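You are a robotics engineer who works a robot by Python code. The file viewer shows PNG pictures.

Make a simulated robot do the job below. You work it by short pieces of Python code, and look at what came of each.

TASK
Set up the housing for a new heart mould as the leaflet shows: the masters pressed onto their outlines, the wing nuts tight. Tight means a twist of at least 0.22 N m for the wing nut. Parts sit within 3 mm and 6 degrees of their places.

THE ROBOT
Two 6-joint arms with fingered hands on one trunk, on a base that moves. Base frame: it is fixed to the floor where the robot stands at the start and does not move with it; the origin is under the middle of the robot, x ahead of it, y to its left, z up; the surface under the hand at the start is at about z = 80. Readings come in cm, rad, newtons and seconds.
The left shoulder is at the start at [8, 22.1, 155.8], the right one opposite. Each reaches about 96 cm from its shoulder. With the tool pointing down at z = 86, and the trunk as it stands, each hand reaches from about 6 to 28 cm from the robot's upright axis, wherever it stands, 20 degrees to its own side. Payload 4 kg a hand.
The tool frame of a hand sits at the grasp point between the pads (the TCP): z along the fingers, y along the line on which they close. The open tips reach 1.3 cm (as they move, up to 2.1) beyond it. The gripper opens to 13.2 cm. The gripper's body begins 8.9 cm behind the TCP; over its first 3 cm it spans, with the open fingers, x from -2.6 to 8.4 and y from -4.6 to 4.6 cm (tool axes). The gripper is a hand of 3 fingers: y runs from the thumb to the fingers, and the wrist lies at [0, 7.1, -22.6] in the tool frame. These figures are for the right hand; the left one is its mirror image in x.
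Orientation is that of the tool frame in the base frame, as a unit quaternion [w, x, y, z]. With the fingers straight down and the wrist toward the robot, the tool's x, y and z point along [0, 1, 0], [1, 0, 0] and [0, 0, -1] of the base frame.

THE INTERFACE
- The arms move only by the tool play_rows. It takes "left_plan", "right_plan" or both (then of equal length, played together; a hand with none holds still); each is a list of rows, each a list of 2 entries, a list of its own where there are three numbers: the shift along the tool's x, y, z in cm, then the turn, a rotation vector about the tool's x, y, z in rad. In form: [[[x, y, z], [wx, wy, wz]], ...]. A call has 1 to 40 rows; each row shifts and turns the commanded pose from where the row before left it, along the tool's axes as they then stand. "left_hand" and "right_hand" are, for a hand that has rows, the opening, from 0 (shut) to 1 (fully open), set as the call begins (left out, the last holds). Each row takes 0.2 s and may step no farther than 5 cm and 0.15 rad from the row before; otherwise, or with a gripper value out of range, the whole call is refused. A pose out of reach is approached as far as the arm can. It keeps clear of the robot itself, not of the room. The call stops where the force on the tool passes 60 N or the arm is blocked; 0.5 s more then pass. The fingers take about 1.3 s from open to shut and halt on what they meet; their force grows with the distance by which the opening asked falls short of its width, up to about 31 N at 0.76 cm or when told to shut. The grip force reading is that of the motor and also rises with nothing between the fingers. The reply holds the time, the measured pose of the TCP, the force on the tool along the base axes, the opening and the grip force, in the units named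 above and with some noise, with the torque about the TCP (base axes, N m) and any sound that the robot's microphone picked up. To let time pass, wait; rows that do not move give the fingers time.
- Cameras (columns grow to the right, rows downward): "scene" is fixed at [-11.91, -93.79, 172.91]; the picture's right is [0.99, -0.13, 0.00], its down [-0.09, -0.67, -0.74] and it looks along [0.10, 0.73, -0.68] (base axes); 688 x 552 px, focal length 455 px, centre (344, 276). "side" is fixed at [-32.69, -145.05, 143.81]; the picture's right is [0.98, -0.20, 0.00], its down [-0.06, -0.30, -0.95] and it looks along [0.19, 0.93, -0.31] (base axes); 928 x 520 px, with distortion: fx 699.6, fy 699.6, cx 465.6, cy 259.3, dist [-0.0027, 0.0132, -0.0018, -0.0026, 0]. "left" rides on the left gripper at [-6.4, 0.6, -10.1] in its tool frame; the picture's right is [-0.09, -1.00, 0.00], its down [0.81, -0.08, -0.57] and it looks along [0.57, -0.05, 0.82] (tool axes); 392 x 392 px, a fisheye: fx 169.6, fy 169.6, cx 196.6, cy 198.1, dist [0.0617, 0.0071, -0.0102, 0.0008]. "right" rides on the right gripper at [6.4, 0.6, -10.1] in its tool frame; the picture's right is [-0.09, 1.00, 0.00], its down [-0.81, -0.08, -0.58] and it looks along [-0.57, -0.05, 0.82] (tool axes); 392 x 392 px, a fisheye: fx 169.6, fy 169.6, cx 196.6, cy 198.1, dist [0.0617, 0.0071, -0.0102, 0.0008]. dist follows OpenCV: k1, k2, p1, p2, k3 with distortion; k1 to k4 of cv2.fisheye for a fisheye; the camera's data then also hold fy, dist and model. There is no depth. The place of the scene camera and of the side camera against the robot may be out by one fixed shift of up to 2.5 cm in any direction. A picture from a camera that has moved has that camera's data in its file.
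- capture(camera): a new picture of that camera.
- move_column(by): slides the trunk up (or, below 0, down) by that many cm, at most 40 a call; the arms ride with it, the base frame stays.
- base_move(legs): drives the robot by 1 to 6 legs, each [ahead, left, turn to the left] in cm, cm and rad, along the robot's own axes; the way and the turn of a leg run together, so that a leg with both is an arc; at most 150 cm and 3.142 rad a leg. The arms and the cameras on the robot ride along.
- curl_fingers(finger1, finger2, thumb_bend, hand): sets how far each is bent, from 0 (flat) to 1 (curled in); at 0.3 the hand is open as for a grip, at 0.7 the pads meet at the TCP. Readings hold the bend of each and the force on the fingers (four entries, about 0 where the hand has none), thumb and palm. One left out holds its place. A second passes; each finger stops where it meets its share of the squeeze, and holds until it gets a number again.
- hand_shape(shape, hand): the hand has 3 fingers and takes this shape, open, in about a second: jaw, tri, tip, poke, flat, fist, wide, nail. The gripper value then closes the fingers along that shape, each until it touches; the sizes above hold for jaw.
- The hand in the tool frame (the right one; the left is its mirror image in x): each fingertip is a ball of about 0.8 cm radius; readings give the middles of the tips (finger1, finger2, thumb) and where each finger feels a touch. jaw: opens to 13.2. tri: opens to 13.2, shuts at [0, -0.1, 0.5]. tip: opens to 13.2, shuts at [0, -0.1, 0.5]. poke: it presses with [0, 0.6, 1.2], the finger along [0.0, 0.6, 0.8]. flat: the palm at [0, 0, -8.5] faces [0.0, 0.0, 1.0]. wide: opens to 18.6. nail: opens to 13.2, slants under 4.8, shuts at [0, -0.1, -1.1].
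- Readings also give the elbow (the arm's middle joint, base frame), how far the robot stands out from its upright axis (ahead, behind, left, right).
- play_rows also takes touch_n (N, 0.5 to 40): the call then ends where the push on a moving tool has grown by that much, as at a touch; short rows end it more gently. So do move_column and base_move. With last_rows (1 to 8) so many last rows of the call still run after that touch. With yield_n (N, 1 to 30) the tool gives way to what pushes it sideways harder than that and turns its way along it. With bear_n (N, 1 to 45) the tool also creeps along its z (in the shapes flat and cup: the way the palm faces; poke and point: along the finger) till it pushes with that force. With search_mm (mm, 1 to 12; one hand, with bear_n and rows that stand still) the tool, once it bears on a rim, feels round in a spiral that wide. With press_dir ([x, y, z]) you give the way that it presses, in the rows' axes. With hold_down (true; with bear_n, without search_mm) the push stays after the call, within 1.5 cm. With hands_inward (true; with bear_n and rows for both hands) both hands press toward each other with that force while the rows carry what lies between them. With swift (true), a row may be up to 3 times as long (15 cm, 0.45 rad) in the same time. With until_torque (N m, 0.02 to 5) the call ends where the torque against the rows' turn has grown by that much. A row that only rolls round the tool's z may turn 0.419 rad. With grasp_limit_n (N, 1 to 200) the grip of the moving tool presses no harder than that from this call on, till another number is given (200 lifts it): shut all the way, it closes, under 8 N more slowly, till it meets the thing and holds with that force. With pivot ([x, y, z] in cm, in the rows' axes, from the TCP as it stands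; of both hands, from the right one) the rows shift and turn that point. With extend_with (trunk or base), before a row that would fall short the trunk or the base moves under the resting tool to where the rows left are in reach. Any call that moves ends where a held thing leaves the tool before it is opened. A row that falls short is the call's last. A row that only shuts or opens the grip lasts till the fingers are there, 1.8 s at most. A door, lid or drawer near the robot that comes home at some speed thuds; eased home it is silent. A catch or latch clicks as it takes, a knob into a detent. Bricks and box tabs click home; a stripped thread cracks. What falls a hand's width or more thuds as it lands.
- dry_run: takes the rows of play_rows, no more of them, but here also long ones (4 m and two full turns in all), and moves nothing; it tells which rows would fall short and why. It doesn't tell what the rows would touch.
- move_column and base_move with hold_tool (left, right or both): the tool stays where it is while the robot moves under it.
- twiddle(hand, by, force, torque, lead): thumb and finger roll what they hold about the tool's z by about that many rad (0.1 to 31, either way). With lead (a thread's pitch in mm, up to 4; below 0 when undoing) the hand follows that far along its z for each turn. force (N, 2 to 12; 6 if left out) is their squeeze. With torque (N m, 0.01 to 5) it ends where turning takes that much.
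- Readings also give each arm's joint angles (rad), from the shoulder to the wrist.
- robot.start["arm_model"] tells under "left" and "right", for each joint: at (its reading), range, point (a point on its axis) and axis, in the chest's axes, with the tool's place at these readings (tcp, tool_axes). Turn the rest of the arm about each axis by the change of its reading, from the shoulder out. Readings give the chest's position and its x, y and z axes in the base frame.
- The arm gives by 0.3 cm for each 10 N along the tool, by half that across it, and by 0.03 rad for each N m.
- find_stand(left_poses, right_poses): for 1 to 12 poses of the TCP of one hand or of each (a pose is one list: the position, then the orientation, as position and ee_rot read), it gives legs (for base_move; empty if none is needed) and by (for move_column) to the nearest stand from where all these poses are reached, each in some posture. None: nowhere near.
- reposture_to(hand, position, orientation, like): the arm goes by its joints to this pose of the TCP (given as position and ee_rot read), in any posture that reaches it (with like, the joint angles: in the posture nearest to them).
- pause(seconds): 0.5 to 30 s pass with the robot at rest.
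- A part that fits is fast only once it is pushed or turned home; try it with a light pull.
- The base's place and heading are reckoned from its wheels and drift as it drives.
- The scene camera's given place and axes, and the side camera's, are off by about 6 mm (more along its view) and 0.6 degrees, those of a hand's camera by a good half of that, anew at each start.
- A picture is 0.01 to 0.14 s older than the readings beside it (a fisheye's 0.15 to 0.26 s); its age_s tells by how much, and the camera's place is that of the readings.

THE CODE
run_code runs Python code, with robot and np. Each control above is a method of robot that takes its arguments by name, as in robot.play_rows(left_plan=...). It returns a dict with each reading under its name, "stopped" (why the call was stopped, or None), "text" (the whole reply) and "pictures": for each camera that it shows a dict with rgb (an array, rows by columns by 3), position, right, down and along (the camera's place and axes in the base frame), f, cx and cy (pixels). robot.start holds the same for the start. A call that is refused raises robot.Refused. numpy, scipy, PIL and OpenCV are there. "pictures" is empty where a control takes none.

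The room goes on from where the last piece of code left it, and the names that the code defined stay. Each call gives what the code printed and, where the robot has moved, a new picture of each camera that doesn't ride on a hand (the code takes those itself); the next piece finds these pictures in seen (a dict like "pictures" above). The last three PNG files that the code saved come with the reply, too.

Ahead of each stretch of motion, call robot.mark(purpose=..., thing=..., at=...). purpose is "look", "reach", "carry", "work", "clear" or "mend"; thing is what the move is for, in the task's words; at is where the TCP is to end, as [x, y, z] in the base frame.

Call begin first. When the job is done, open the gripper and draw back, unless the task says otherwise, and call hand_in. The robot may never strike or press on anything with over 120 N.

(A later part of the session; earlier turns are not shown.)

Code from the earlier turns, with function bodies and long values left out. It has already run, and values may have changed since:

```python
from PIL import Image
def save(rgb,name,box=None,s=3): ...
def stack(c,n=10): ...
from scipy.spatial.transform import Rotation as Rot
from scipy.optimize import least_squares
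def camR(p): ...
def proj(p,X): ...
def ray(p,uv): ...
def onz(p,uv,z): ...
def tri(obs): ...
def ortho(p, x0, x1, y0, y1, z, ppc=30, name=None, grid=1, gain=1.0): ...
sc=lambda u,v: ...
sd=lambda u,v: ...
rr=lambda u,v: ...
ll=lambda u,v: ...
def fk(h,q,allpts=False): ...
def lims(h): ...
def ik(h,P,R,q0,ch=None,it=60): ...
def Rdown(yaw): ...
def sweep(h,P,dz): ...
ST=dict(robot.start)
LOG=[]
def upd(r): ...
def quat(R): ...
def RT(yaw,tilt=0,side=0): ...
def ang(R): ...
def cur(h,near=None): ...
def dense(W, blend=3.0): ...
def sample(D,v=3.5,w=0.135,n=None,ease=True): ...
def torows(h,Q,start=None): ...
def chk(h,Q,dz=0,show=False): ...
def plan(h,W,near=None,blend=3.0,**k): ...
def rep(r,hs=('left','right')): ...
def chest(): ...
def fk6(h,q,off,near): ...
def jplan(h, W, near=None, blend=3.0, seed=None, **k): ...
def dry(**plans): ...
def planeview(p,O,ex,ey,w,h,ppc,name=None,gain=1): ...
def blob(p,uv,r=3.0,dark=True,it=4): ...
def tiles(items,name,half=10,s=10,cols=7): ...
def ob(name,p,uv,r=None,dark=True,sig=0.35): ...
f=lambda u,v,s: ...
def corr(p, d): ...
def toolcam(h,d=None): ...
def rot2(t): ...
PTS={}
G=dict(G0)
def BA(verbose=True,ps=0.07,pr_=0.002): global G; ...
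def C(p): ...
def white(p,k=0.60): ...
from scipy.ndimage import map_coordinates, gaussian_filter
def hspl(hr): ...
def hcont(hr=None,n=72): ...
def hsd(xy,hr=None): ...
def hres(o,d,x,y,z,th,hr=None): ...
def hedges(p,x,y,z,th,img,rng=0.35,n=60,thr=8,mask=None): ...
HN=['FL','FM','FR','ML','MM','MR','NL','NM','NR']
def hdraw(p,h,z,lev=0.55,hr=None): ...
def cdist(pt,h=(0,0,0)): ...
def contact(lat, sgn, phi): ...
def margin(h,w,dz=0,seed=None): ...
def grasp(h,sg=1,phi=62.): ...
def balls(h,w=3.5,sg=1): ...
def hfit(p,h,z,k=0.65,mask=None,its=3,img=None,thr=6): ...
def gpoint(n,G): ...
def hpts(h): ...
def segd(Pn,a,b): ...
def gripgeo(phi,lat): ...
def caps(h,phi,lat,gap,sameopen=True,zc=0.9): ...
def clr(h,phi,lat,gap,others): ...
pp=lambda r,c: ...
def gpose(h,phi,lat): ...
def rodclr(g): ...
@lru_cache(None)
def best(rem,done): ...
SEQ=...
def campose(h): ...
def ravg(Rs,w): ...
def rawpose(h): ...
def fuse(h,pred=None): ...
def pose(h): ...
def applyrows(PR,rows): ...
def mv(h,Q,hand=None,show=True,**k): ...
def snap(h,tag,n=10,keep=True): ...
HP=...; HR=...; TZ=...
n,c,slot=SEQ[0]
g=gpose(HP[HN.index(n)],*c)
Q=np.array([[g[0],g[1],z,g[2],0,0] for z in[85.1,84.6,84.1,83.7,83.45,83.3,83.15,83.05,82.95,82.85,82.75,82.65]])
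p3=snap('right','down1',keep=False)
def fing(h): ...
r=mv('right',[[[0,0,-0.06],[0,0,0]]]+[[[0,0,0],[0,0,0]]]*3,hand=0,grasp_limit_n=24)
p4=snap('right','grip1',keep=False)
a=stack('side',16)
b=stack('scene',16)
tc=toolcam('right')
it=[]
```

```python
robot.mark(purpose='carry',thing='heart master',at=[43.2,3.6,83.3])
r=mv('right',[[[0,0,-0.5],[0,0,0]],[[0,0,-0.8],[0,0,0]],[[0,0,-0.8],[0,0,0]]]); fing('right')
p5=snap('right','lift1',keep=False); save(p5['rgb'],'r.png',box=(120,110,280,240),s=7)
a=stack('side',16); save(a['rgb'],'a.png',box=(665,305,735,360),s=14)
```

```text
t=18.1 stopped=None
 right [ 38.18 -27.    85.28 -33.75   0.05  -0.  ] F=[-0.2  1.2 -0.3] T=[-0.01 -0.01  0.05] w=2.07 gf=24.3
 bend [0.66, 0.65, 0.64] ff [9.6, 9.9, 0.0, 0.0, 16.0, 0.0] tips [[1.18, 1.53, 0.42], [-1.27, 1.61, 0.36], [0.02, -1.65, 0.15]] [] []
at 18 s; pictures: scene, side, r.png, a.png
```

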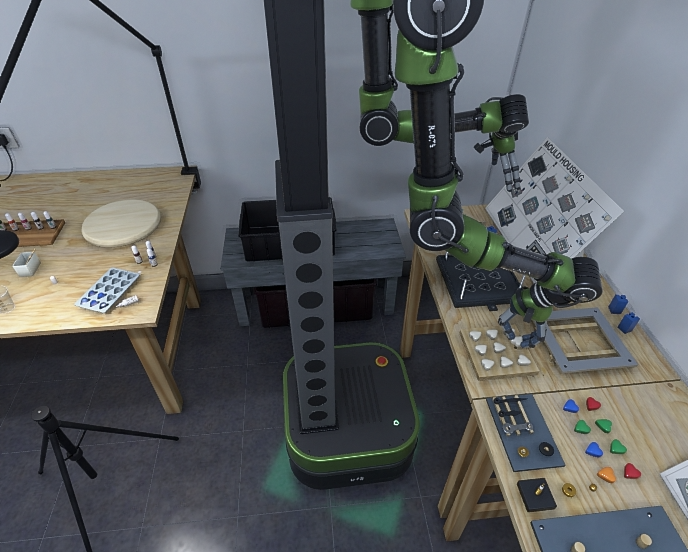

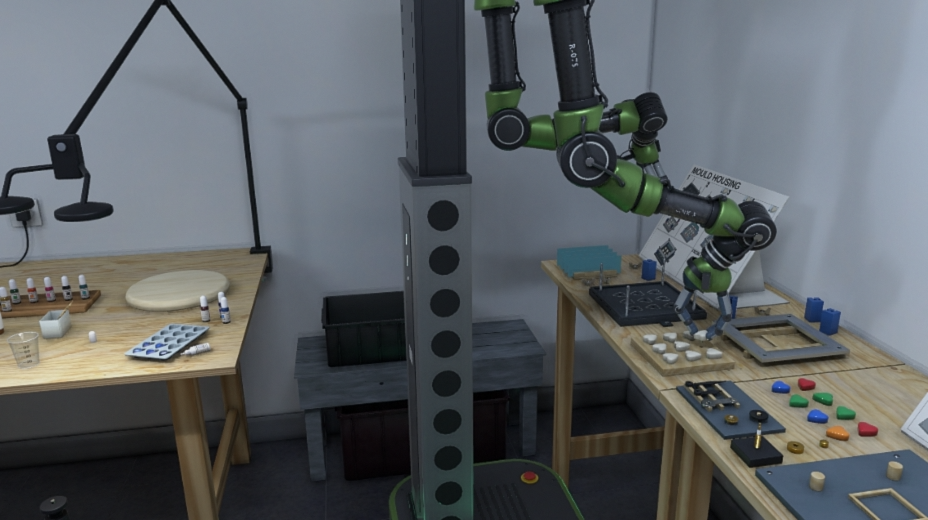

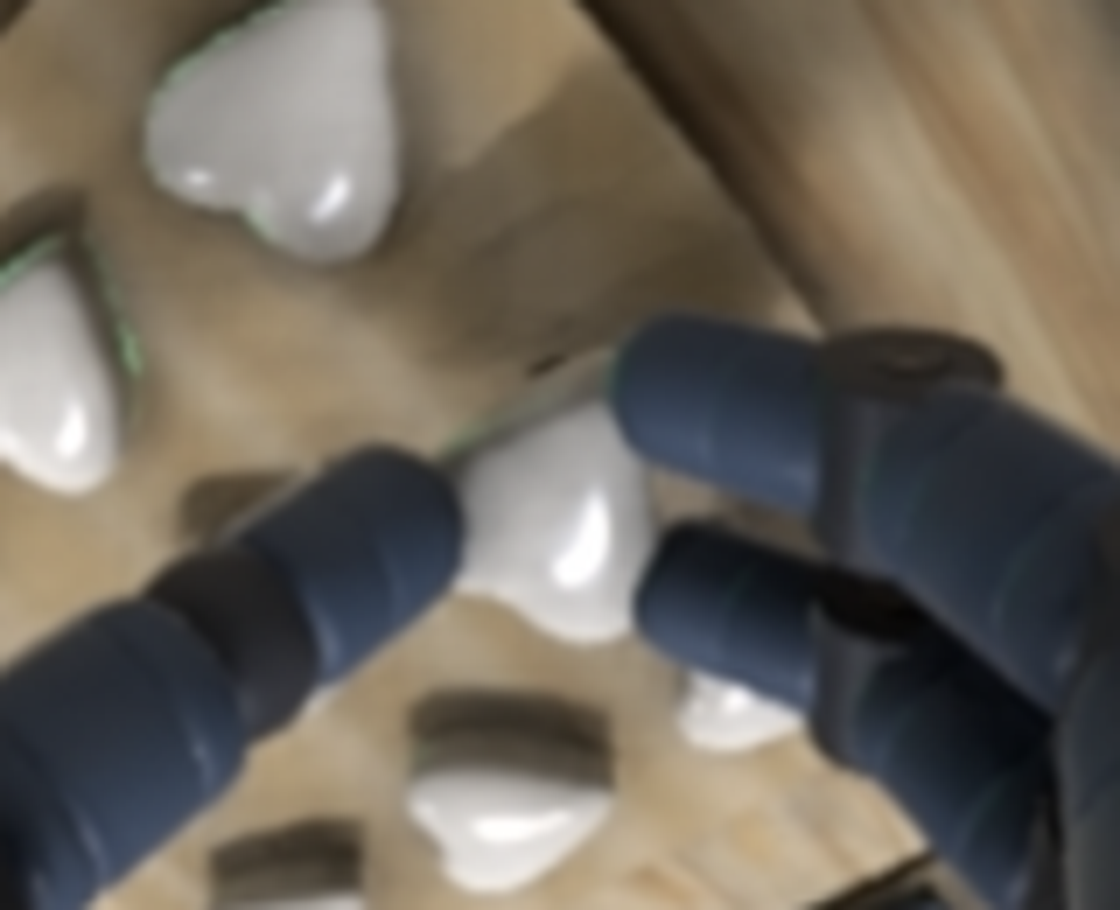

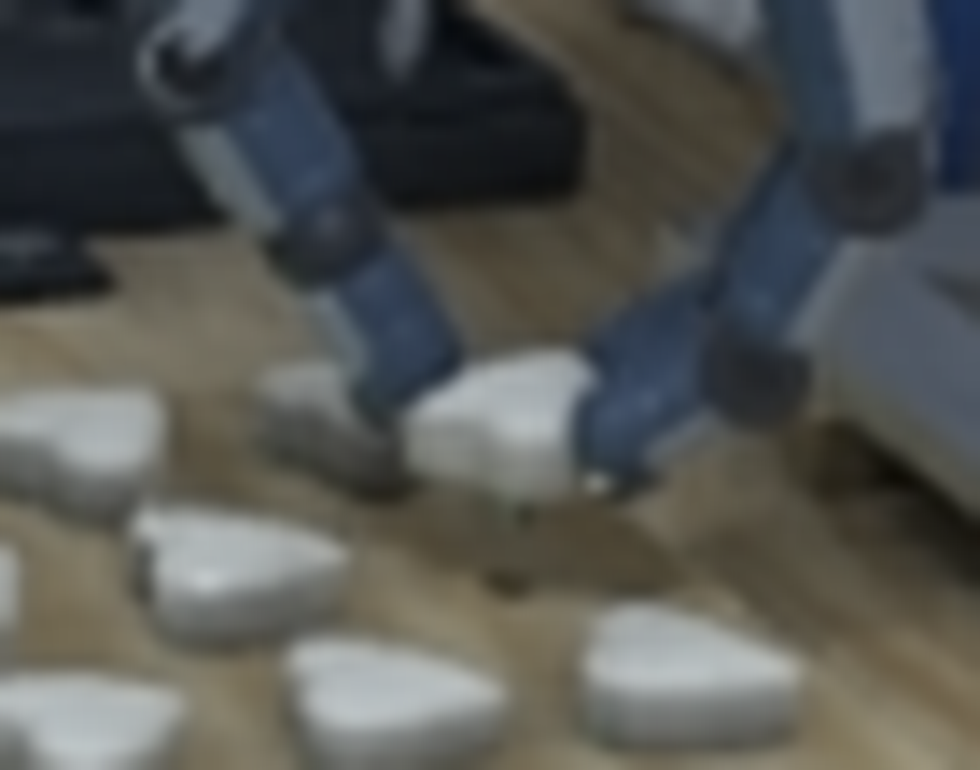

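```python
a['tag']='side'; b=stack('scene',16); b['tag']='scene'
def hmodel(c,th,tx,ty,lev,ins=0):
    # c: centre of top contour; tilts about base x,y
    R=Rot.from_rotvec([tx,ty,0]).as_matrix()@Rot.from_rotvec([0,0,th]).as_matrix()
    return np.c_[hcont(HR-ins),np.full(72,lev)]@R.T+c
P_,R_=pose('right'); 
c0=np.r_[HP[1,:2],TZ+.55]+(P_-p4['tcp'][0]); it=[]
for tl in(0,7,14):
    v=R_[:,0]*np.radians(tl)*(1 if np.cross(R_[:,0],R_[:,1])[2]>0 else -1)
    for p,hf in((a,14),(b,14),(p5,28)):
        pc=C(p); c1=c0-[0,0,tl*0.015]
        it.append((p,proj(pc,c0),'tilt%d'%tl,proj(pc,hmodel(c1,HP[1,2],v[0],v[1],0)),proj(pc,hmodel(c1,HP[1,2],v[0],v[1],-0.9))[::2]))
it2=[(a,proj(C(a),np.r_[HP[k,:2],TZ+.55]),'ref',proj(C(a),hmodel(np.r_[HP[k,:2],TZ+.55],HP[k,2],0,0,0)),proj(C(a),hmodel(np.r_[HP[k,:2],TZ+.55],HP[k,2],0,0,-0.9))[::2]) for k in(2,4,5)]
tiles([x for x in it if x[0] is a]+it2,'a.png',half=14,s=16,cols=3)
tiles([x for x in it if x[0] is p5],'b.png',half=28,s=8,cols=3)
```

```text
at 18 s; pictures: a.png, b.png
```

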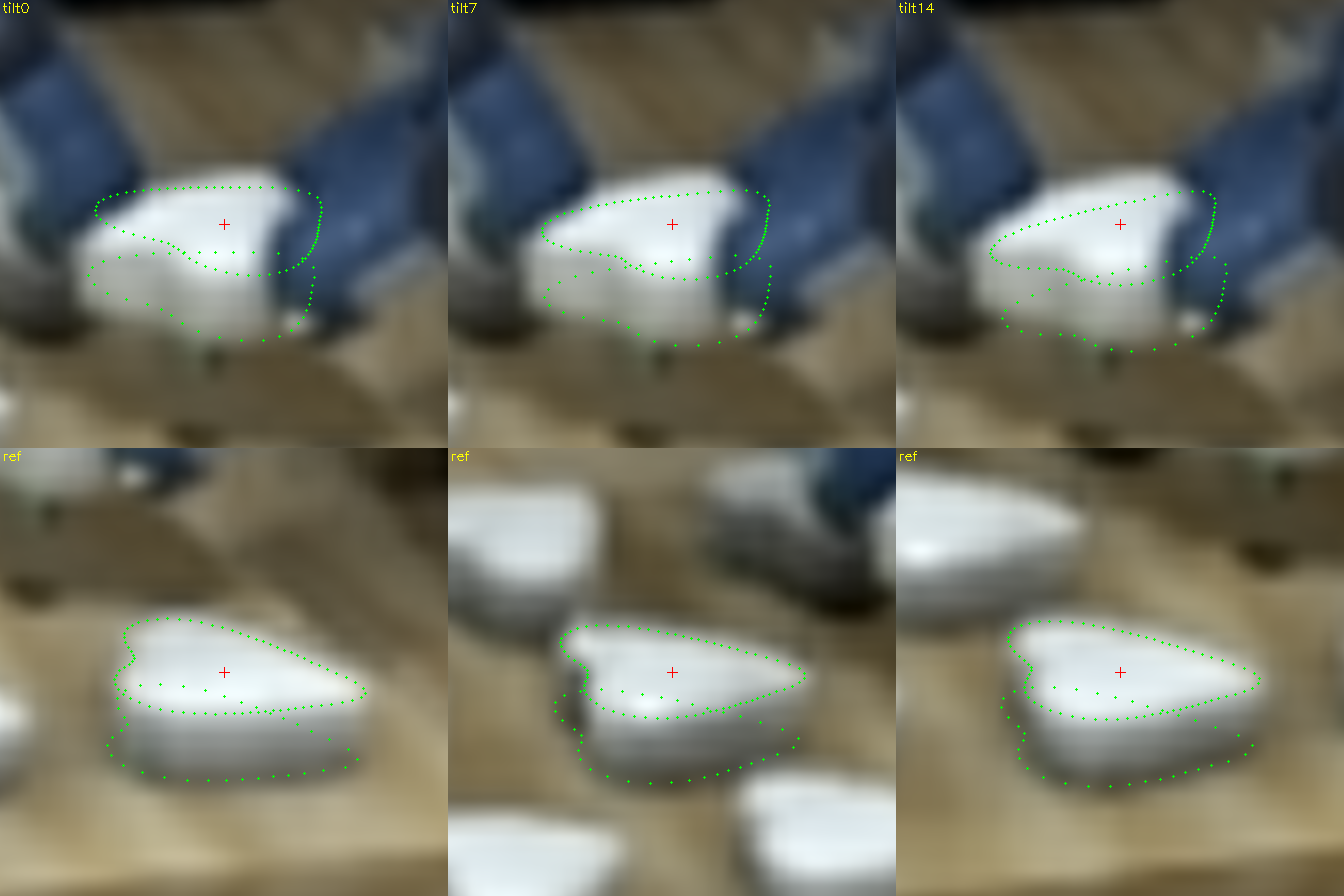

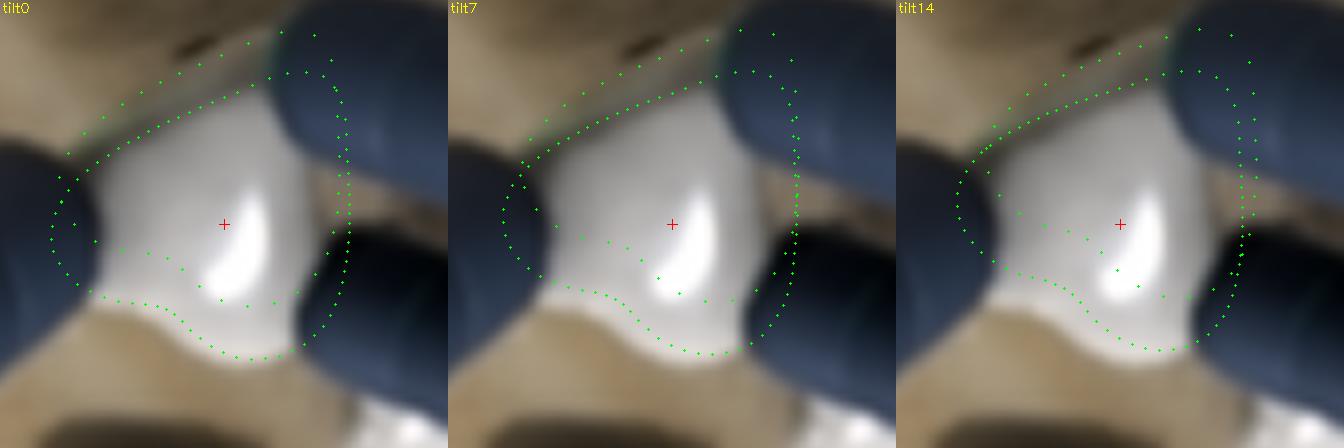

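```python
Z0=[[0,0,0],[0,0,0]]
r=mv('right',[Z0]*3,hand=0,grasp_limit_n=10); fing('right')
p6=snap('right','lift2',keep=False); a2=stack('side',16); a2['tag']='side'
tiles([(a,proj(C(a),c0),'24N'),(a2,proj(C(a),c0),'10N')],'a.png',half=14,s=16,cols=2)
tiles([(p5,proj(C(p5),c0),'24N'),(p6,proj(C(p5),c0),'10N')],'b.png',half=40,s=8,cols=2)
```

```text
t=19.3 stopped=None
 right [ 38.2  -27.02  85.26 -33.74   0.06  -0.  ] F=[ 1.1 -0.3 -0.4] T=[-0.02  0.01  0.  ] w=2.04 gf=9.9
 bend [0.66, 0.66, 0.64] ff [3.9, 4.4, 0.0, 0.0, 6.7, 0.0] tips [[1.18, 1.53, 0.42], [-1.27, 1.61, 0.36], [0.0, -1.67, 0.29]] [] []
at 19 s; pictures: scene, side, a.png, b.png
```

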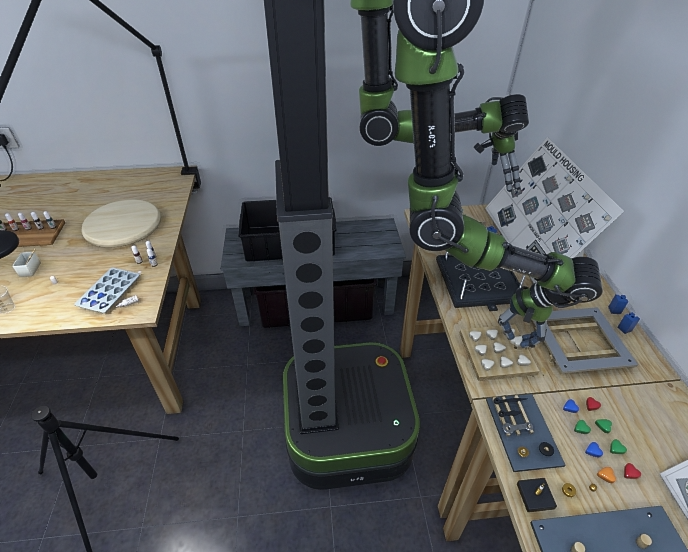

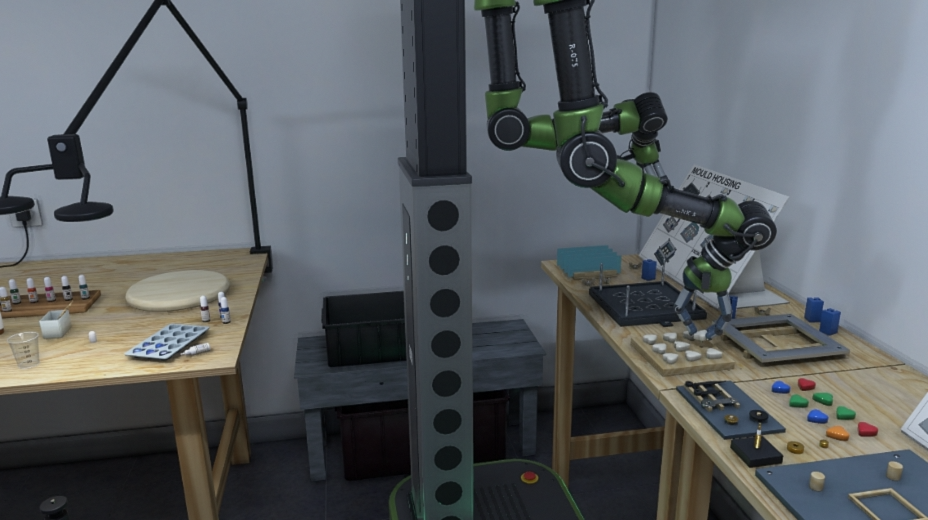

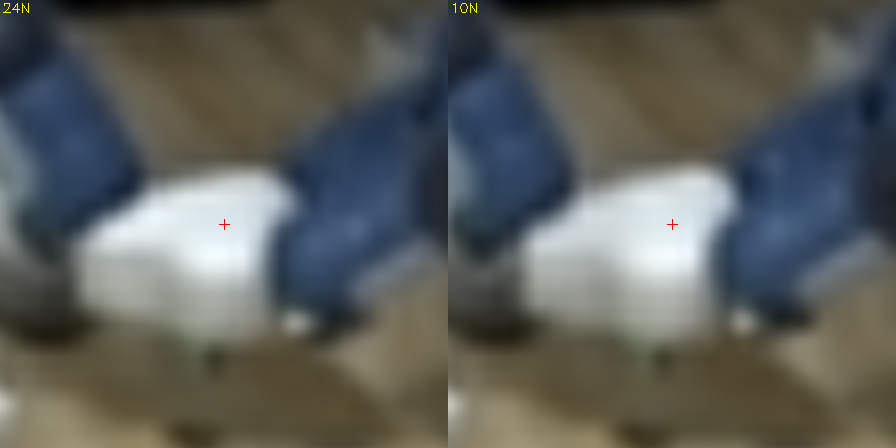

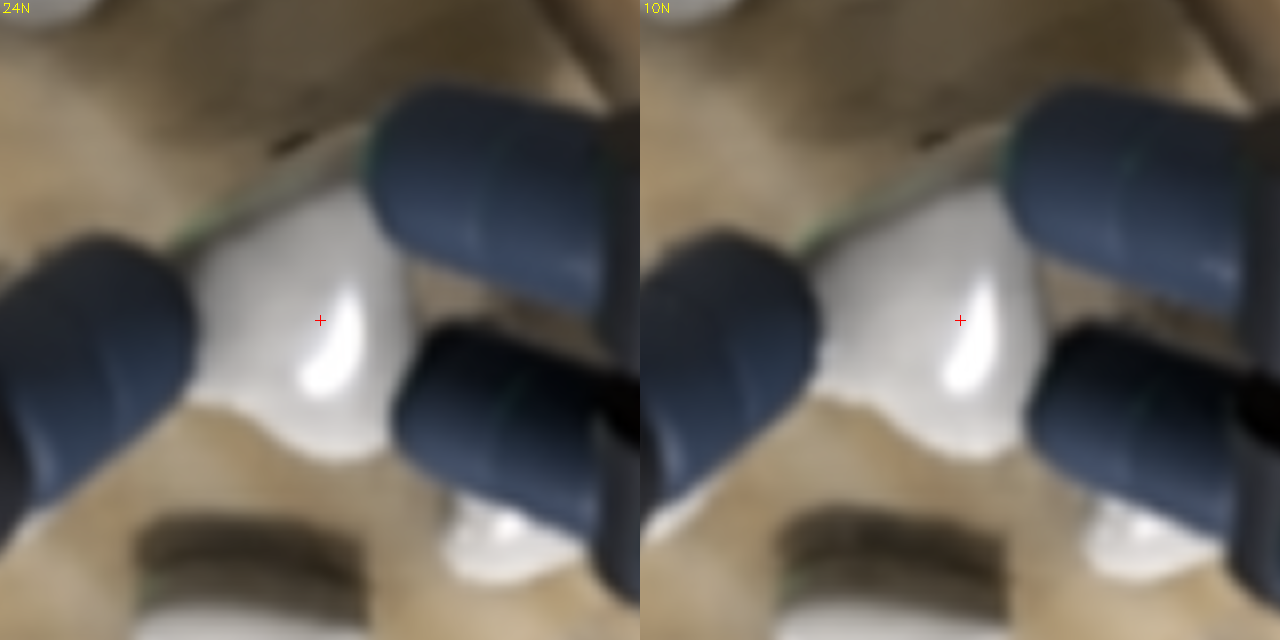

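```python
print(ST['text'])
for l in LOG[-3:]: print({k:v for k,v in l.items() if 'touch' in k})
```

```text
t: 19.3
left_position: [49.84, 22.13, 101.98]
left_ee_rot: [0.001, 0.991, 0.002, 0.131]
left_contact_force: [-0.7, 0.0, -0.2]
left_mean force: [0.14, 0.17, -0.03]
left_wrist_torque: [-0.01, 0.02, -0.01]
left_width: 13.17
left_finger_force: 0.0
left_shape: jaw
left_bend: [0.3, 0.3, 0.3]
left_finger forces: [0.0, 0.0, 0.0, 0.0, 0.0, 0.1]
left_fingertips: [[-1.2, 7.4, 0.53], [1.21, 7.33, 0.5], [-0.03, -7.52, 0.36]]
left_joint angles: [-0.194, -0.044, 0.0, 1.813, -0.735, -1.646, -1.386]
left_elbow: [10.1, 21.85, 120.86]
right_position: [38.17, -26.99, 85.22]
right_ee_rot: [0.001, 0.882, 0.471, 0.0]
right_contact_force: [1.1, -0.3, -0.4]
right_mean force: [0.12, 0.15, -0.04]
right_wrist_torque: [-0.02, 0.01, 0.0]
right_width: 2.04
right_finger_force: 9.9
right_shape: jaw
right_bend: [0.66, 0.66, 0.64]
right_finger forces: [3.9, 4.4, 0.0, 0.0, 6.7, 0.0]
right_fingertips: [[1.18, 1.53, 0.42], [-1.27, 1.61, 0.36], [0.0, -1.67, 0.29]]
right_touch: [[0.88, 0.94, 0.52], [-1.02, 0.96, 0.52], [-0.15, -1.24, 0.62]]
right_joint angles: [0.241, 0.033, 0.0, 1.255, 0.237, -1.943, 0.36]
right_elbow: [13.03, -23.42, 120.96]
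right joints allow a turn about the tool's z of: [2.618, -3.491]
trunk travel left (down, up): [-83.6, 0.4]
robot x, y, heading: [-0.24, -0.15, -0.0]
stands out: [52.1, 29.0, 30.8, 36.3]
chest position: [0.27, 0.01, 158.38]
chest axes: [[1.0, 0.0, -0.0017], [0.0, 1.0, 0.0002], [0.0017, -0.0002, 1.0]]
{'right_touch': [[0.91, 1.15, 0.48], [-0.99, 1.26, 0.53], [-0.07, -1.15, 0.44]]}
{'right_touch': [[0.84, 1.14, 0.54], [-0.98, 1.11, 0.48], [-0.04, -1.13, 0.44]]}
{'right_touch': [[0.88, 0.94, 0.52], [-1.02, 0.96, 0.52], [-0.15, -1.24, 0.62]]}
at 19 s; pictures: none, as the robot has not moved
```

```python
def hframe(x):
    # held master in the tool frame: x=[top centre xyz, heading (from tool y toward tool x), tilt about tool x, tilt about tool y]
    a=x[3]; ex=np.array([np.sin(a),np.cos(a),0]); ez=np.array([0,0,-1.]); M=np.array([ex,np.cross(ez,ex),ez]).T
    return np.array(x[:3]),Rot.from_rotvec([x[4],x[5],0]).as_matrix()@M
def tipmask(tips,tc,rad=1.0):
    segs=[]
    for t in tips:
        sg=np.sign(t[1]); s=np.linspace(0,1,8)[:,None]; X=t+s*np.array([0,sg*1.6,-1.9])
        for x in X: segs.append((proj(tc,x),rad/np.linalg.norm(x-tc['position'])*175))
    return lambda e:all(np.linalg.norm(e-c)>r for c,r in segs)
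def edgesearch(img,uv,rng,thr,sign=-1):
    tg=np.roll(uv,-1,0)-np.roll(uv,1,0); nr=np.c_[tg[:,1],-tg[:,0]]; nr/=np.linalg.norm(nr,axis=1,keepdims=True)
    if ((uv-uv.mean(0))*nr).sum()<0: nr=-nr
    s=np.linspace(-rng,rng,41); U=uv[:,None]+s[None,:,None]*nr[:,None]
    I=map_coordinates(img,[U[...,1],U[...,0]],order=3,mode='nearest'); g=sign*np.gradient(I,s,axis=1); out=[]
    for i in range(len(uv)):
        k=g[i].argmax()
        if 0<k<40 and g[i,k]>thr:
            f=k+0.5*(g[i,k-1]-g[i,k+1])/(g[i,k-1]-2*g[i,k]+g[i,k+1]); out.append((i,uv[i]+nr[i]*np.interp(f,np.arange(41),s),nr[i]))
    return out
def inhand(p,x0,side=None,prior=(1,1,0.15,0.2,0.15,0.08),name='a.png'):
    tc=toolcam('right'); img=white(p,0.4); m=tipmask(p['tips'],tc); x=np.array(x0,float); P_,R_=p['tcp']
    L=lambda x,lev,ins=0:(lambda c,M:np.c_[hcont(HR-ins),np.full(72,lev)]@M.T+c)(*hframe(x))
    if side is not None: sc_=C(side); simg=white(side,0.4)
    for it in range(4):
        E=[(tc,0,False,[e for e in edgesearch(img,proj(tc,L(x,0)),6 if it==0 else 3,6) if m(e[1])],0.5)]
        if side is not None:
            W=lambda X:X@R_.T+P_
            ms=tipmask_side(p,sc_)
            E.append((sc_,0,True,[e for e in edgesearch(simg,proj(sc_,W(L(x,0))),1.8,8) if ms(e[1]) and abs(e[2][1])>0.5],0.5))
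            E.append((sc_,-0.85,True,[e for e in edgesearch(simg,proj(sc_,W(L(x,-0.85))),1.8,8) if ms(e[1]) and e[2][1]>0.5],0.5))
        def res(y):
            R=[(y[:6]-x0)/prior,y[6:]/0.3]
            for cam,lev,w,es,sg in E:
                if not es: continue
                X=L(y,lev); uv=proj(cam,X@R_.T+P_)+y[6:] if w else proj(cam,X)
                R.append(np.array([(uv[i]-e)@n for i,e,n in es])/sg)
            return np.concatenate(R)
        s=least_squares(res,np.r_[x,0,0],loss='soft_l1'); x=s.x[:6]
    T=[(p,proj(tc,[0,0,.4]),'hand',proj(tc,L(x,0))[::2],np.array([e[1] for e in E[0][3]]))]
    tiles(T,name,half=30,s=8,cols=1)
    if side is not None:
        c,M=hframe(x); tiles([(side,proj(sc_,W(c)),'side',proj(sc_,W(L(x,0)))+s.x[6:],proj(sc_,W(L(x,-.85)))[::2]+s.x[6:],proj(sc_,W(c+M[:,2]*np.array([[-1.],[-1.4],[-1.8]])))+s.x[6:])],'_s.png',half=15,s=16,cols=1)
        Image.fromarray(np.hstack([np.array(Image.open(name)),np.array(Image.open('_s.png'))])).save(name); import os; os.remove('_s.png')
    print('in hand',x[:3],np.degrees(x[3:]),'n',[len(e[3]) for e in E],'rms',np.sqrt(np.mean(s.fun[8:]**2)).round(2),s.x[6:])
    return x
def tipmask_side(p,sc_):
    P_,R_=p['tcp']; segs=[]
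    for t in p['tips']:
        for s in np.linspace(0,1,6):
            X=R_@(t+s*np.array([0,np.sign(t[1])*1.6,-1.9]))+P_; segs.append((proj(sc_,X),0.95/np.linalg.norm(X-sc_['position'])*sc_['f']))
    return lambda e:all(np.linalg.norm(e-c)>r for c,r in segs)
XH=inhand(p6,[-0.15,0,0.45,np.radians(55),np.radians(-8),0],a2)
XH=inhand(p6,XH,a2,name='b.png')
```

```text
in hand [-0.42 -0.06  0.57] [ 60.76 -11.21   5.66] n [34, 36, 26] rms 0.66 [-0.07 -0.6 ]
in hand [-0.63 -0.31  0.81] [ 65.64 -23.52  11.94] n [37, 30, 8] rms 1.7 [-1.19  0.06]
at 19 s; pictures: a.png, b.png
```

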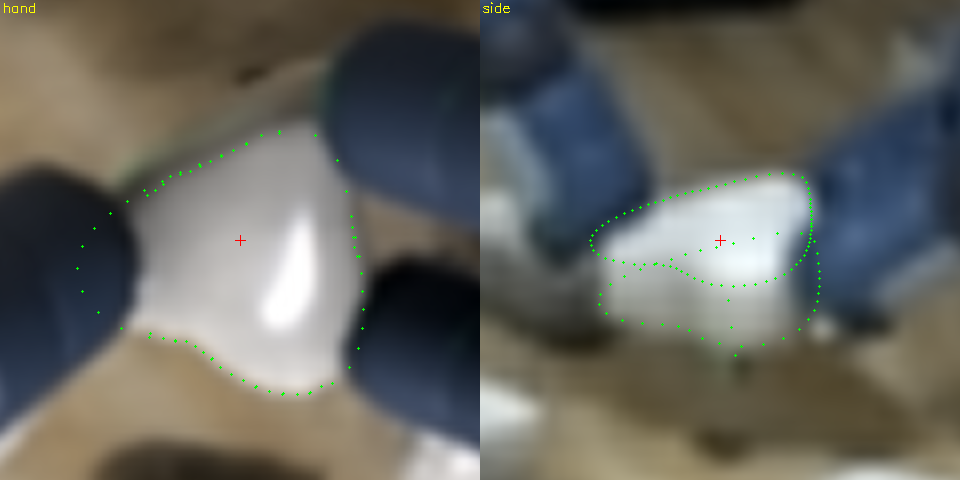

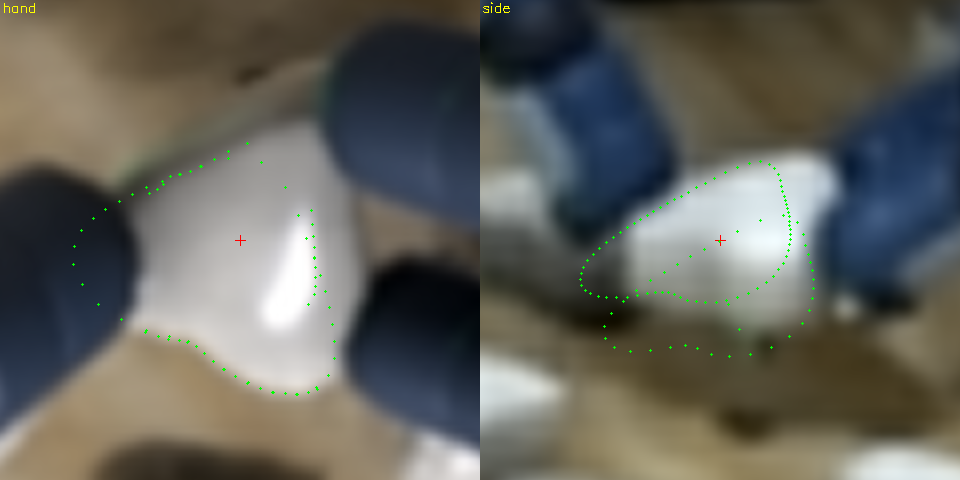

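```python
XH=np.array([-0.38,-0.05,0.53,np.radians(60),np.radians(-11),np.radians(3.5)])
def handpts(w,h='right',held=None):
    s=w/2+0.8; k=(w-3.3)/9.9; out=[]
    for x,sg,ex in[(1.2,1,0),(-1.2,1,0),(0,-1,0.5)]:
        J=np.array([[x,sg*s,0.5],[x,sg*(s+1.6-1.3*k),-1.4-0.5*k],[x,sg*(5.1+ex+(1.2*k if k>0 else 2.0*k)),-4.4],[x,sg*3,-9]]); r=[.8,.95,1.2,1.3]
        for i in range(3):
            for t in np.linspace(0,1,6): out.append(np.r_[J[i]+(J[i+1]-J[i])*t,r[i]+(r[i+1]-r[i])*t])
    m=1 if h=='right' else -1
    out+=[[0,0,-12.5,4.6],[m*6.6,0.6,-11,2.2],[0,3.5,-17,4.2],[0,7.1,-22.6,6]]
    if held is not None: out+=list(held)
    return np.array(out,float)
OBST={'rod'+k:(gpoint('rod'+k+'b',G),gpoint('rod'+k+'t',G),0.3) for k in['FL','FR','NL','NR']}
for k in'ABCD': OBST['p'+k]=(PTS['p'+k]-[0,0,5],PTS['p'+k]-[0,0,1],1.9)
def clear(h,Q,w,held=None,skip=()):
    H=handpts(w,h,held); res={}
    Qd=np.vstack([cur(h,Q[0][3]),Q]); Qd=np.array([np.interp(np.arange(0,len(Qd)-.99,0.25),np.arange(len(Qd)),Qd[:,k]) for k in range(6)]).T
    for q in Qd:
        X=H[:,:3]@RT(*q[3:]).T+q[:3]
        for n,(a,b,r) in OBST.items():
            if n in skip: continue
            t=np.clip((X-a)@(b-a)/((b-a)@(b-a)),0,1); d=(np.linalg.norm(X-a-t[:,None]*(b-a),axis=1)-H[:,3]-r).min(); res[n]=min(res.get(n,99),d)
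        inl=(X[:,1]>-8.5-H[:,3])&(X[:,1]<34.5+H[:,3])&(X[:,2]<107+H[:,3])
        if inl.any(): res['leaflet']=min(res.get('leaflet',99),(((X-[53.2,0,80.4])@[-0.866,0,0.5]-H[:,3])[inl]).min())
        res['wall']=min(res.get('wall',99),(76-X[:,0]-H[:,3]).min()); res['lowz']=min(res.get('lowz',199),(X[:,2]-H[:,3]).min())
    return {k:round(float(v),1) for k,v in res.items() if v<4 or k=='lowz'}
def toolfor(xh,slot,zc,near,dxy=(0,0)):
    c,M=hframe(xh); th=np.pi+G['pt']; Mw=Rot.from_rotvec([0,0,th]).as_matrix(); R=Mw@M.T
    P=np.r_[gpoint('h_'+slot,G)[:2]+dxy,zc]-R@c; a=ang(R); a[0]+=360*np.round((near-a[0])/360); return np.r_[P,a]
HELD=[[0,0,1,1.6]]
w1=toolfor(XH,'FL',84.8,120); print(w1)
QR=plan('right',[[38.3,-26,88.5,-28,12,0],[38.5,-14,93,25,18,0],[41.5,0,92,95,2,0],np.r_[w1[:2],88.5,w1[3:]],w1],near=-30,blend=4)
QL=plan('left',[[42,33,102,-90,0,0]],n=len(QR))
print(chk('right',QR),clear('right',QR,2,HELD)); print(chk('left',QL),clear('left',QL,13.2)); dry(right=QR,left=QL)
```

```text
[ 42.73   3.58  85.29 118.15 -10.99  -3.54]
n=24 bad=[] margins=[0.98 0.98 0.79 2.04 0.01 1.95] end=[-0.89  0.32  0.83 -0.82 -1.55 -0.96] {'rodFL': 3.2, 'lowz': 82.7}
n=24 bad=[] margins=[1.68 1.06 0.67 2.13 0.33 1.19] end=[ 0.11 -0.09  1.9  -0.7  -1.68 -1.81] {'lowz': 100.3}
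every row is in reach
at 19 s; pictures: scene, side
```

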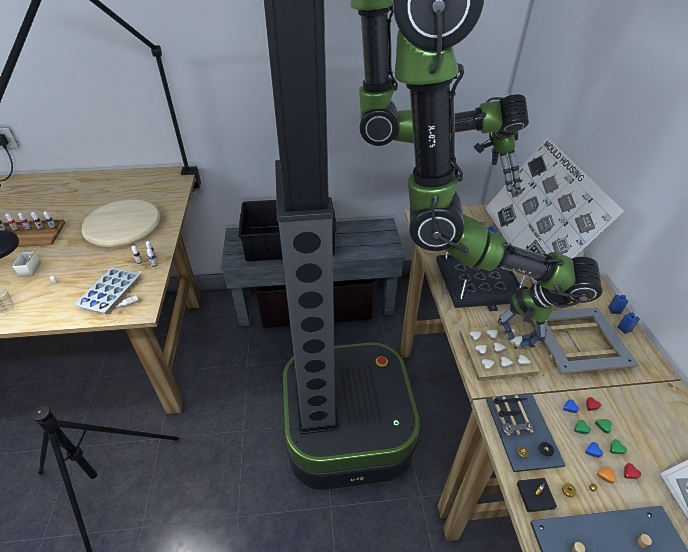

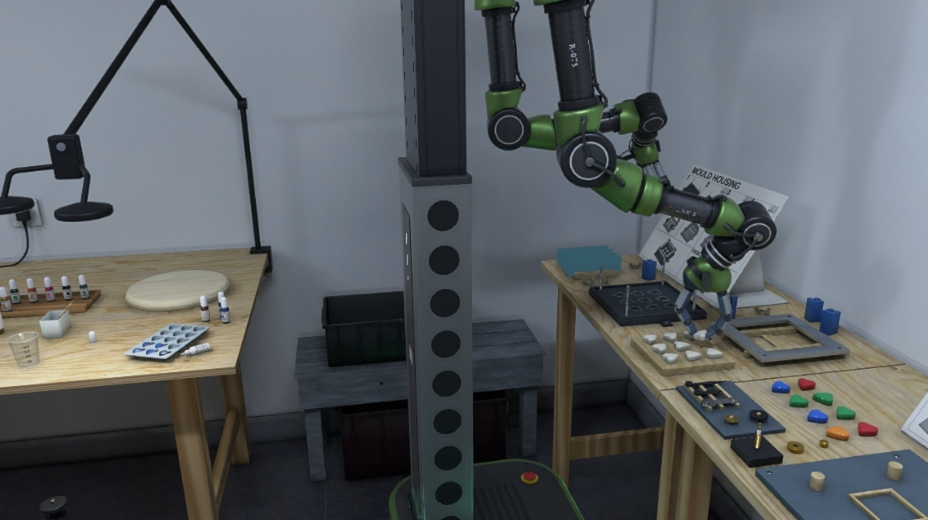

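```python
def mv2(QL,QR,lh=None,rh=None,**k):
    a=dict(left_plan=torows('left',QL),right_plan=torows('right',QR))
    if lh is not None: a['left_hand']=float(lh)
    if rh is not None: a['right_hand']=float(rh)
    pred={h:applyrows(pose(h),a[h+'_plan']) for h in('left','right')}
    r=upd(robot.play_rows(**a,**k))
    for h in pred: fuse(h,pred[h] if r['stopped'] is None else None)
    rep(r); return r
robot.mark(purpose='carry',thing='heart master',at=w1[:3].tolist())
r=mv2(QL,QR); fing('right'); print(ST.get('right_touch'))
p7=snap('right','plate1'); l1=snap('left','park'); save(p7['rgb'],'r.png',s=3); save(l1['rgb'],'l.png',s=3)
a3=stack('side',16); a3['tag']='side'; save(a3['rgb'],'a.png',box=(620,255,700,315),s=14)
```

```text
t=22.2 stopped=stopped in row 13 (right hand): the held thing left the tool; the commanded pose is now the measured one
 left [ 46.24  27.02 102.06 -89.94   0.32   8.36] F=[-0.4 -0.6 -0.4] T=[-0.01  0.01 -0.02] w=13.17 gf=0.0
 right [ 38.79 -12.2   92.91  34.52  15.78  -0.1 ] F=[ 0.2 -0.6  0.4] T=[ 0.   -0.01 -0.01] w=0.52 gf=0.1
 bend [0.68, 0.69, 0.68] ff [0.1, 0.0, 0.1, 0.0, 0.0, 0.0] tips [[1.19, 1.07, 0.57], [-1.26, 1.03, 0.47], [0.05, -1.07, 0.49]] [] ['heard: thud']
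[[0.88, 0.94, 0.52], [-1.02, 0.96, 0.52], [-0.15, -1.24, 0.62]]
at 22 s; pictures: scene, side, r.png, l.png, a.png
```

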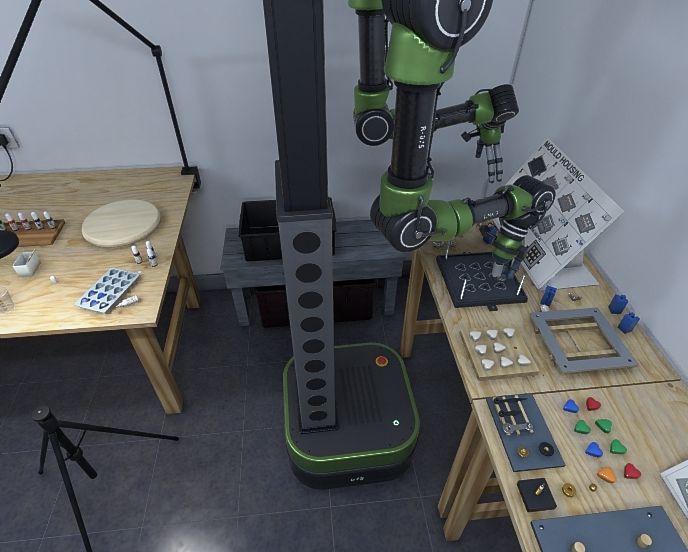

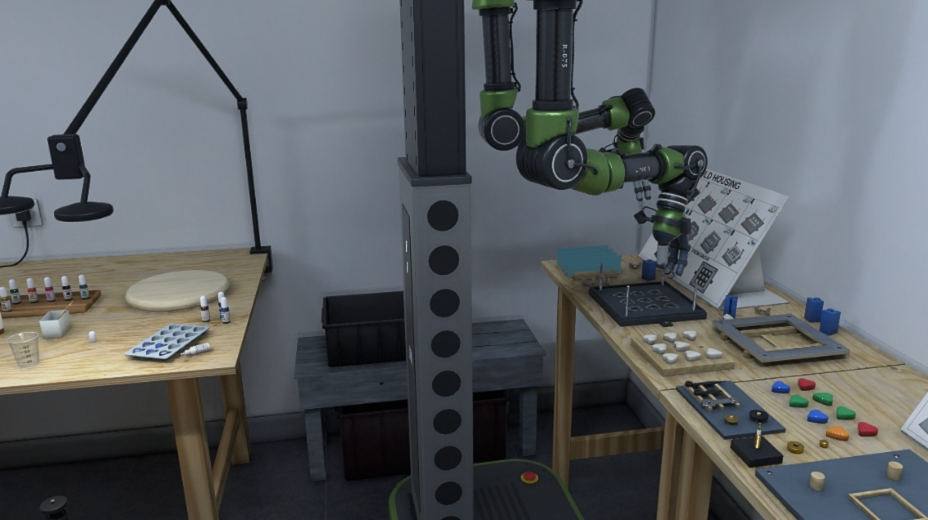

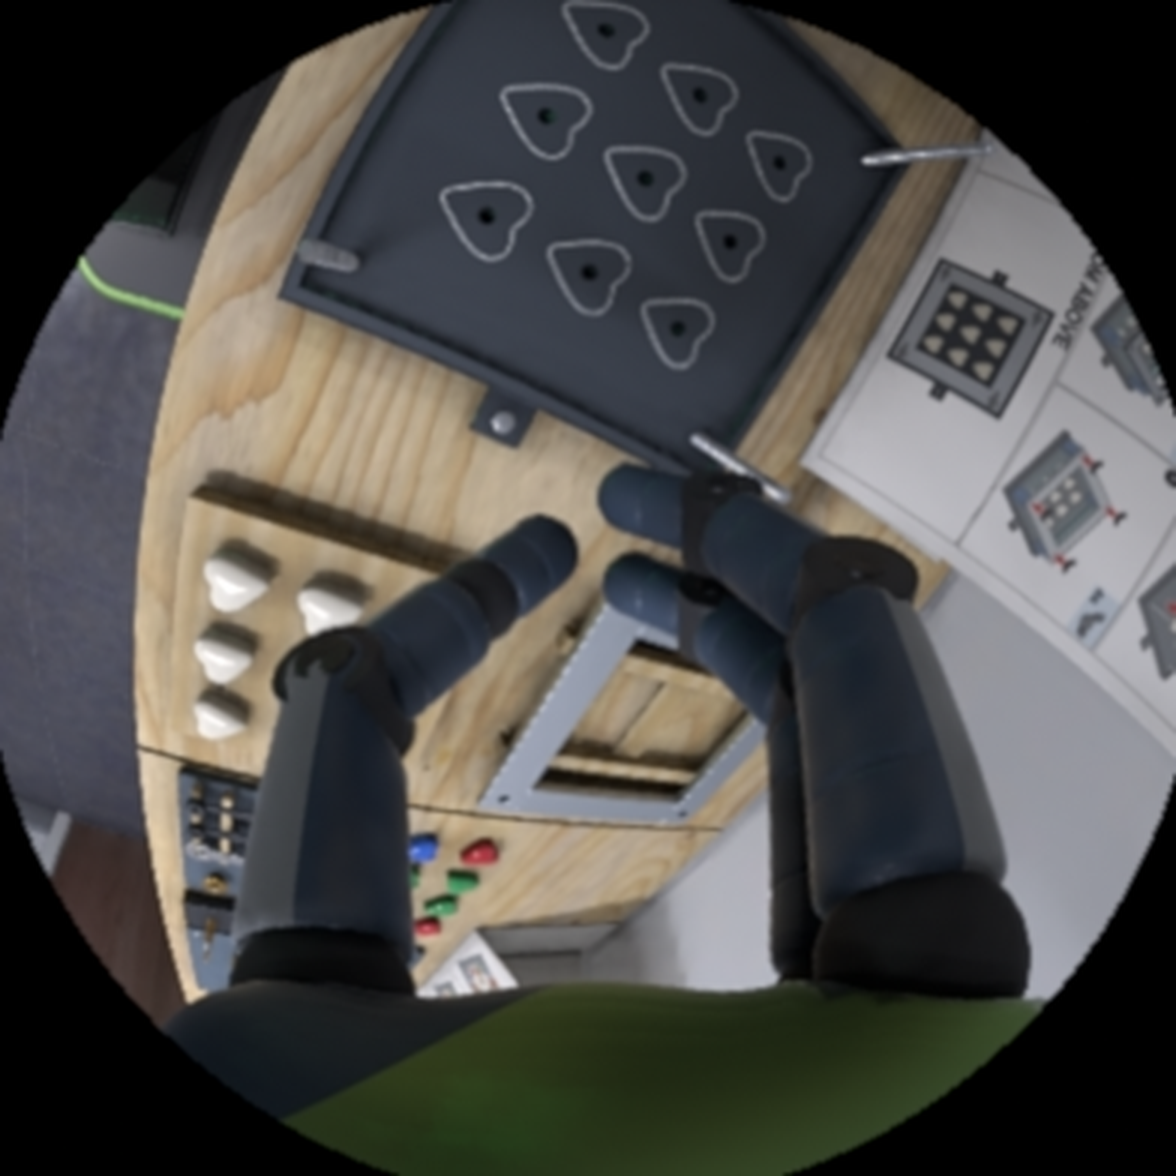

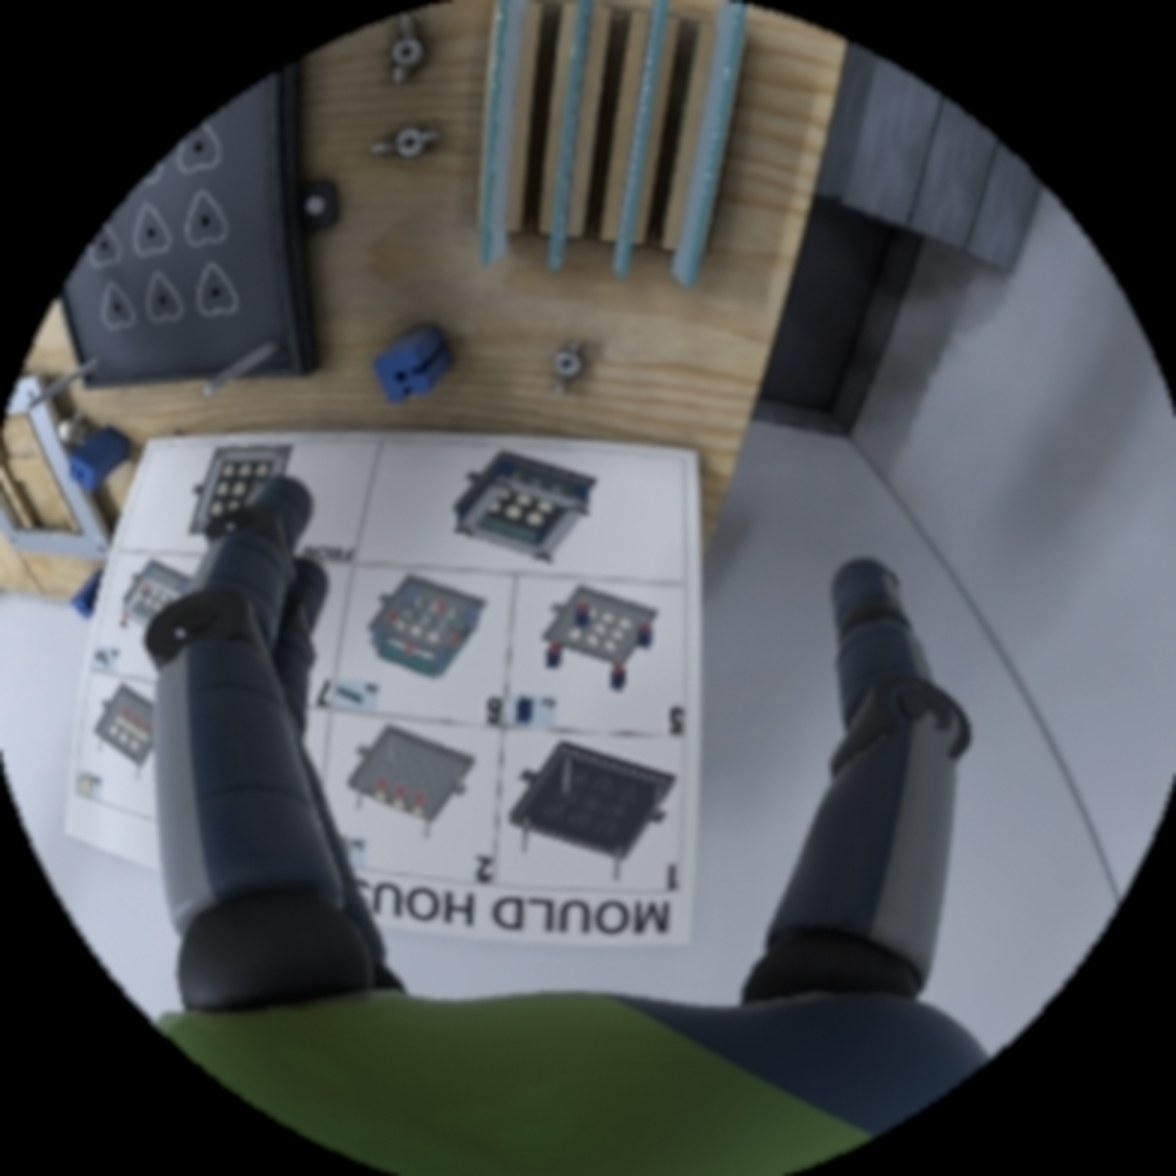

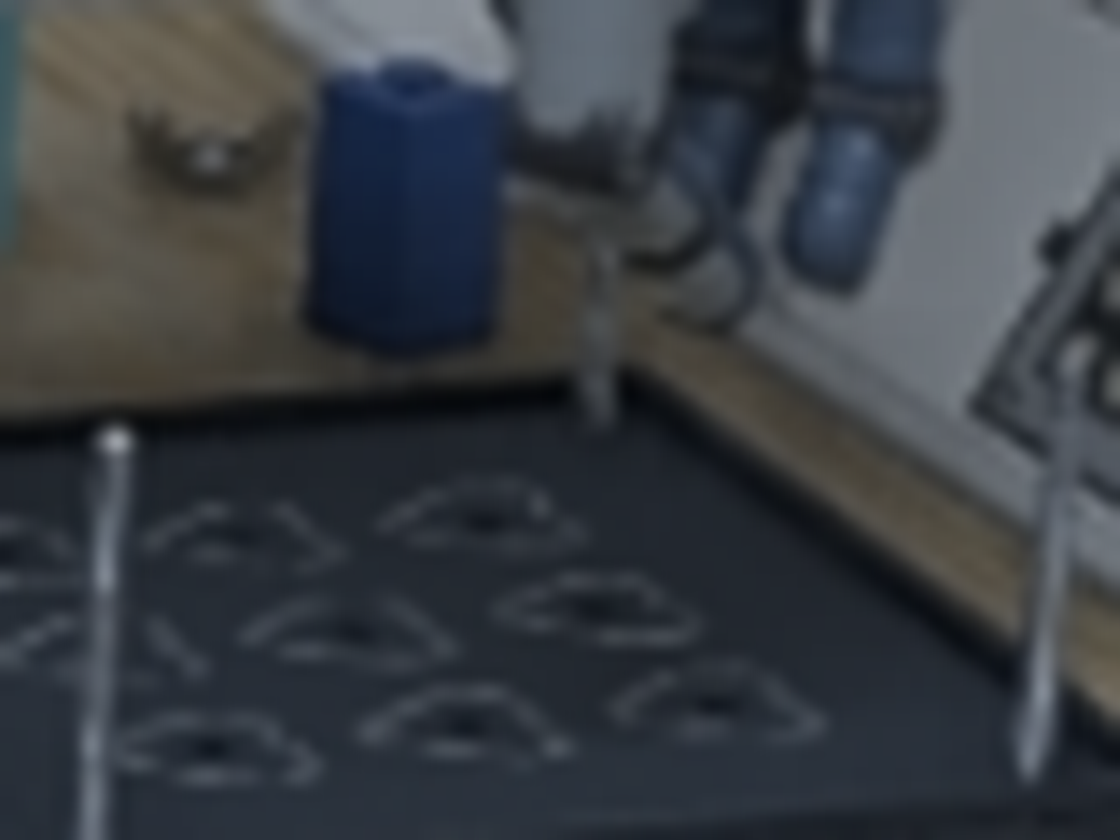

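```python
b3=stack('scene',16); b3['tag']='scene'; l1['rgb']=stack('left',24)['rgb']
save(a3['rgb'],'a.png',box=(700,285,770,340),s=16); save(b3['rgb'],'b.png',box=(515,275,585,330),s=16)
save(l1['rgb'],'c.png',box=(0,120,55,175),s=16)
```

```text
at 22 s; pictures: a.png, b.png, c.png
```

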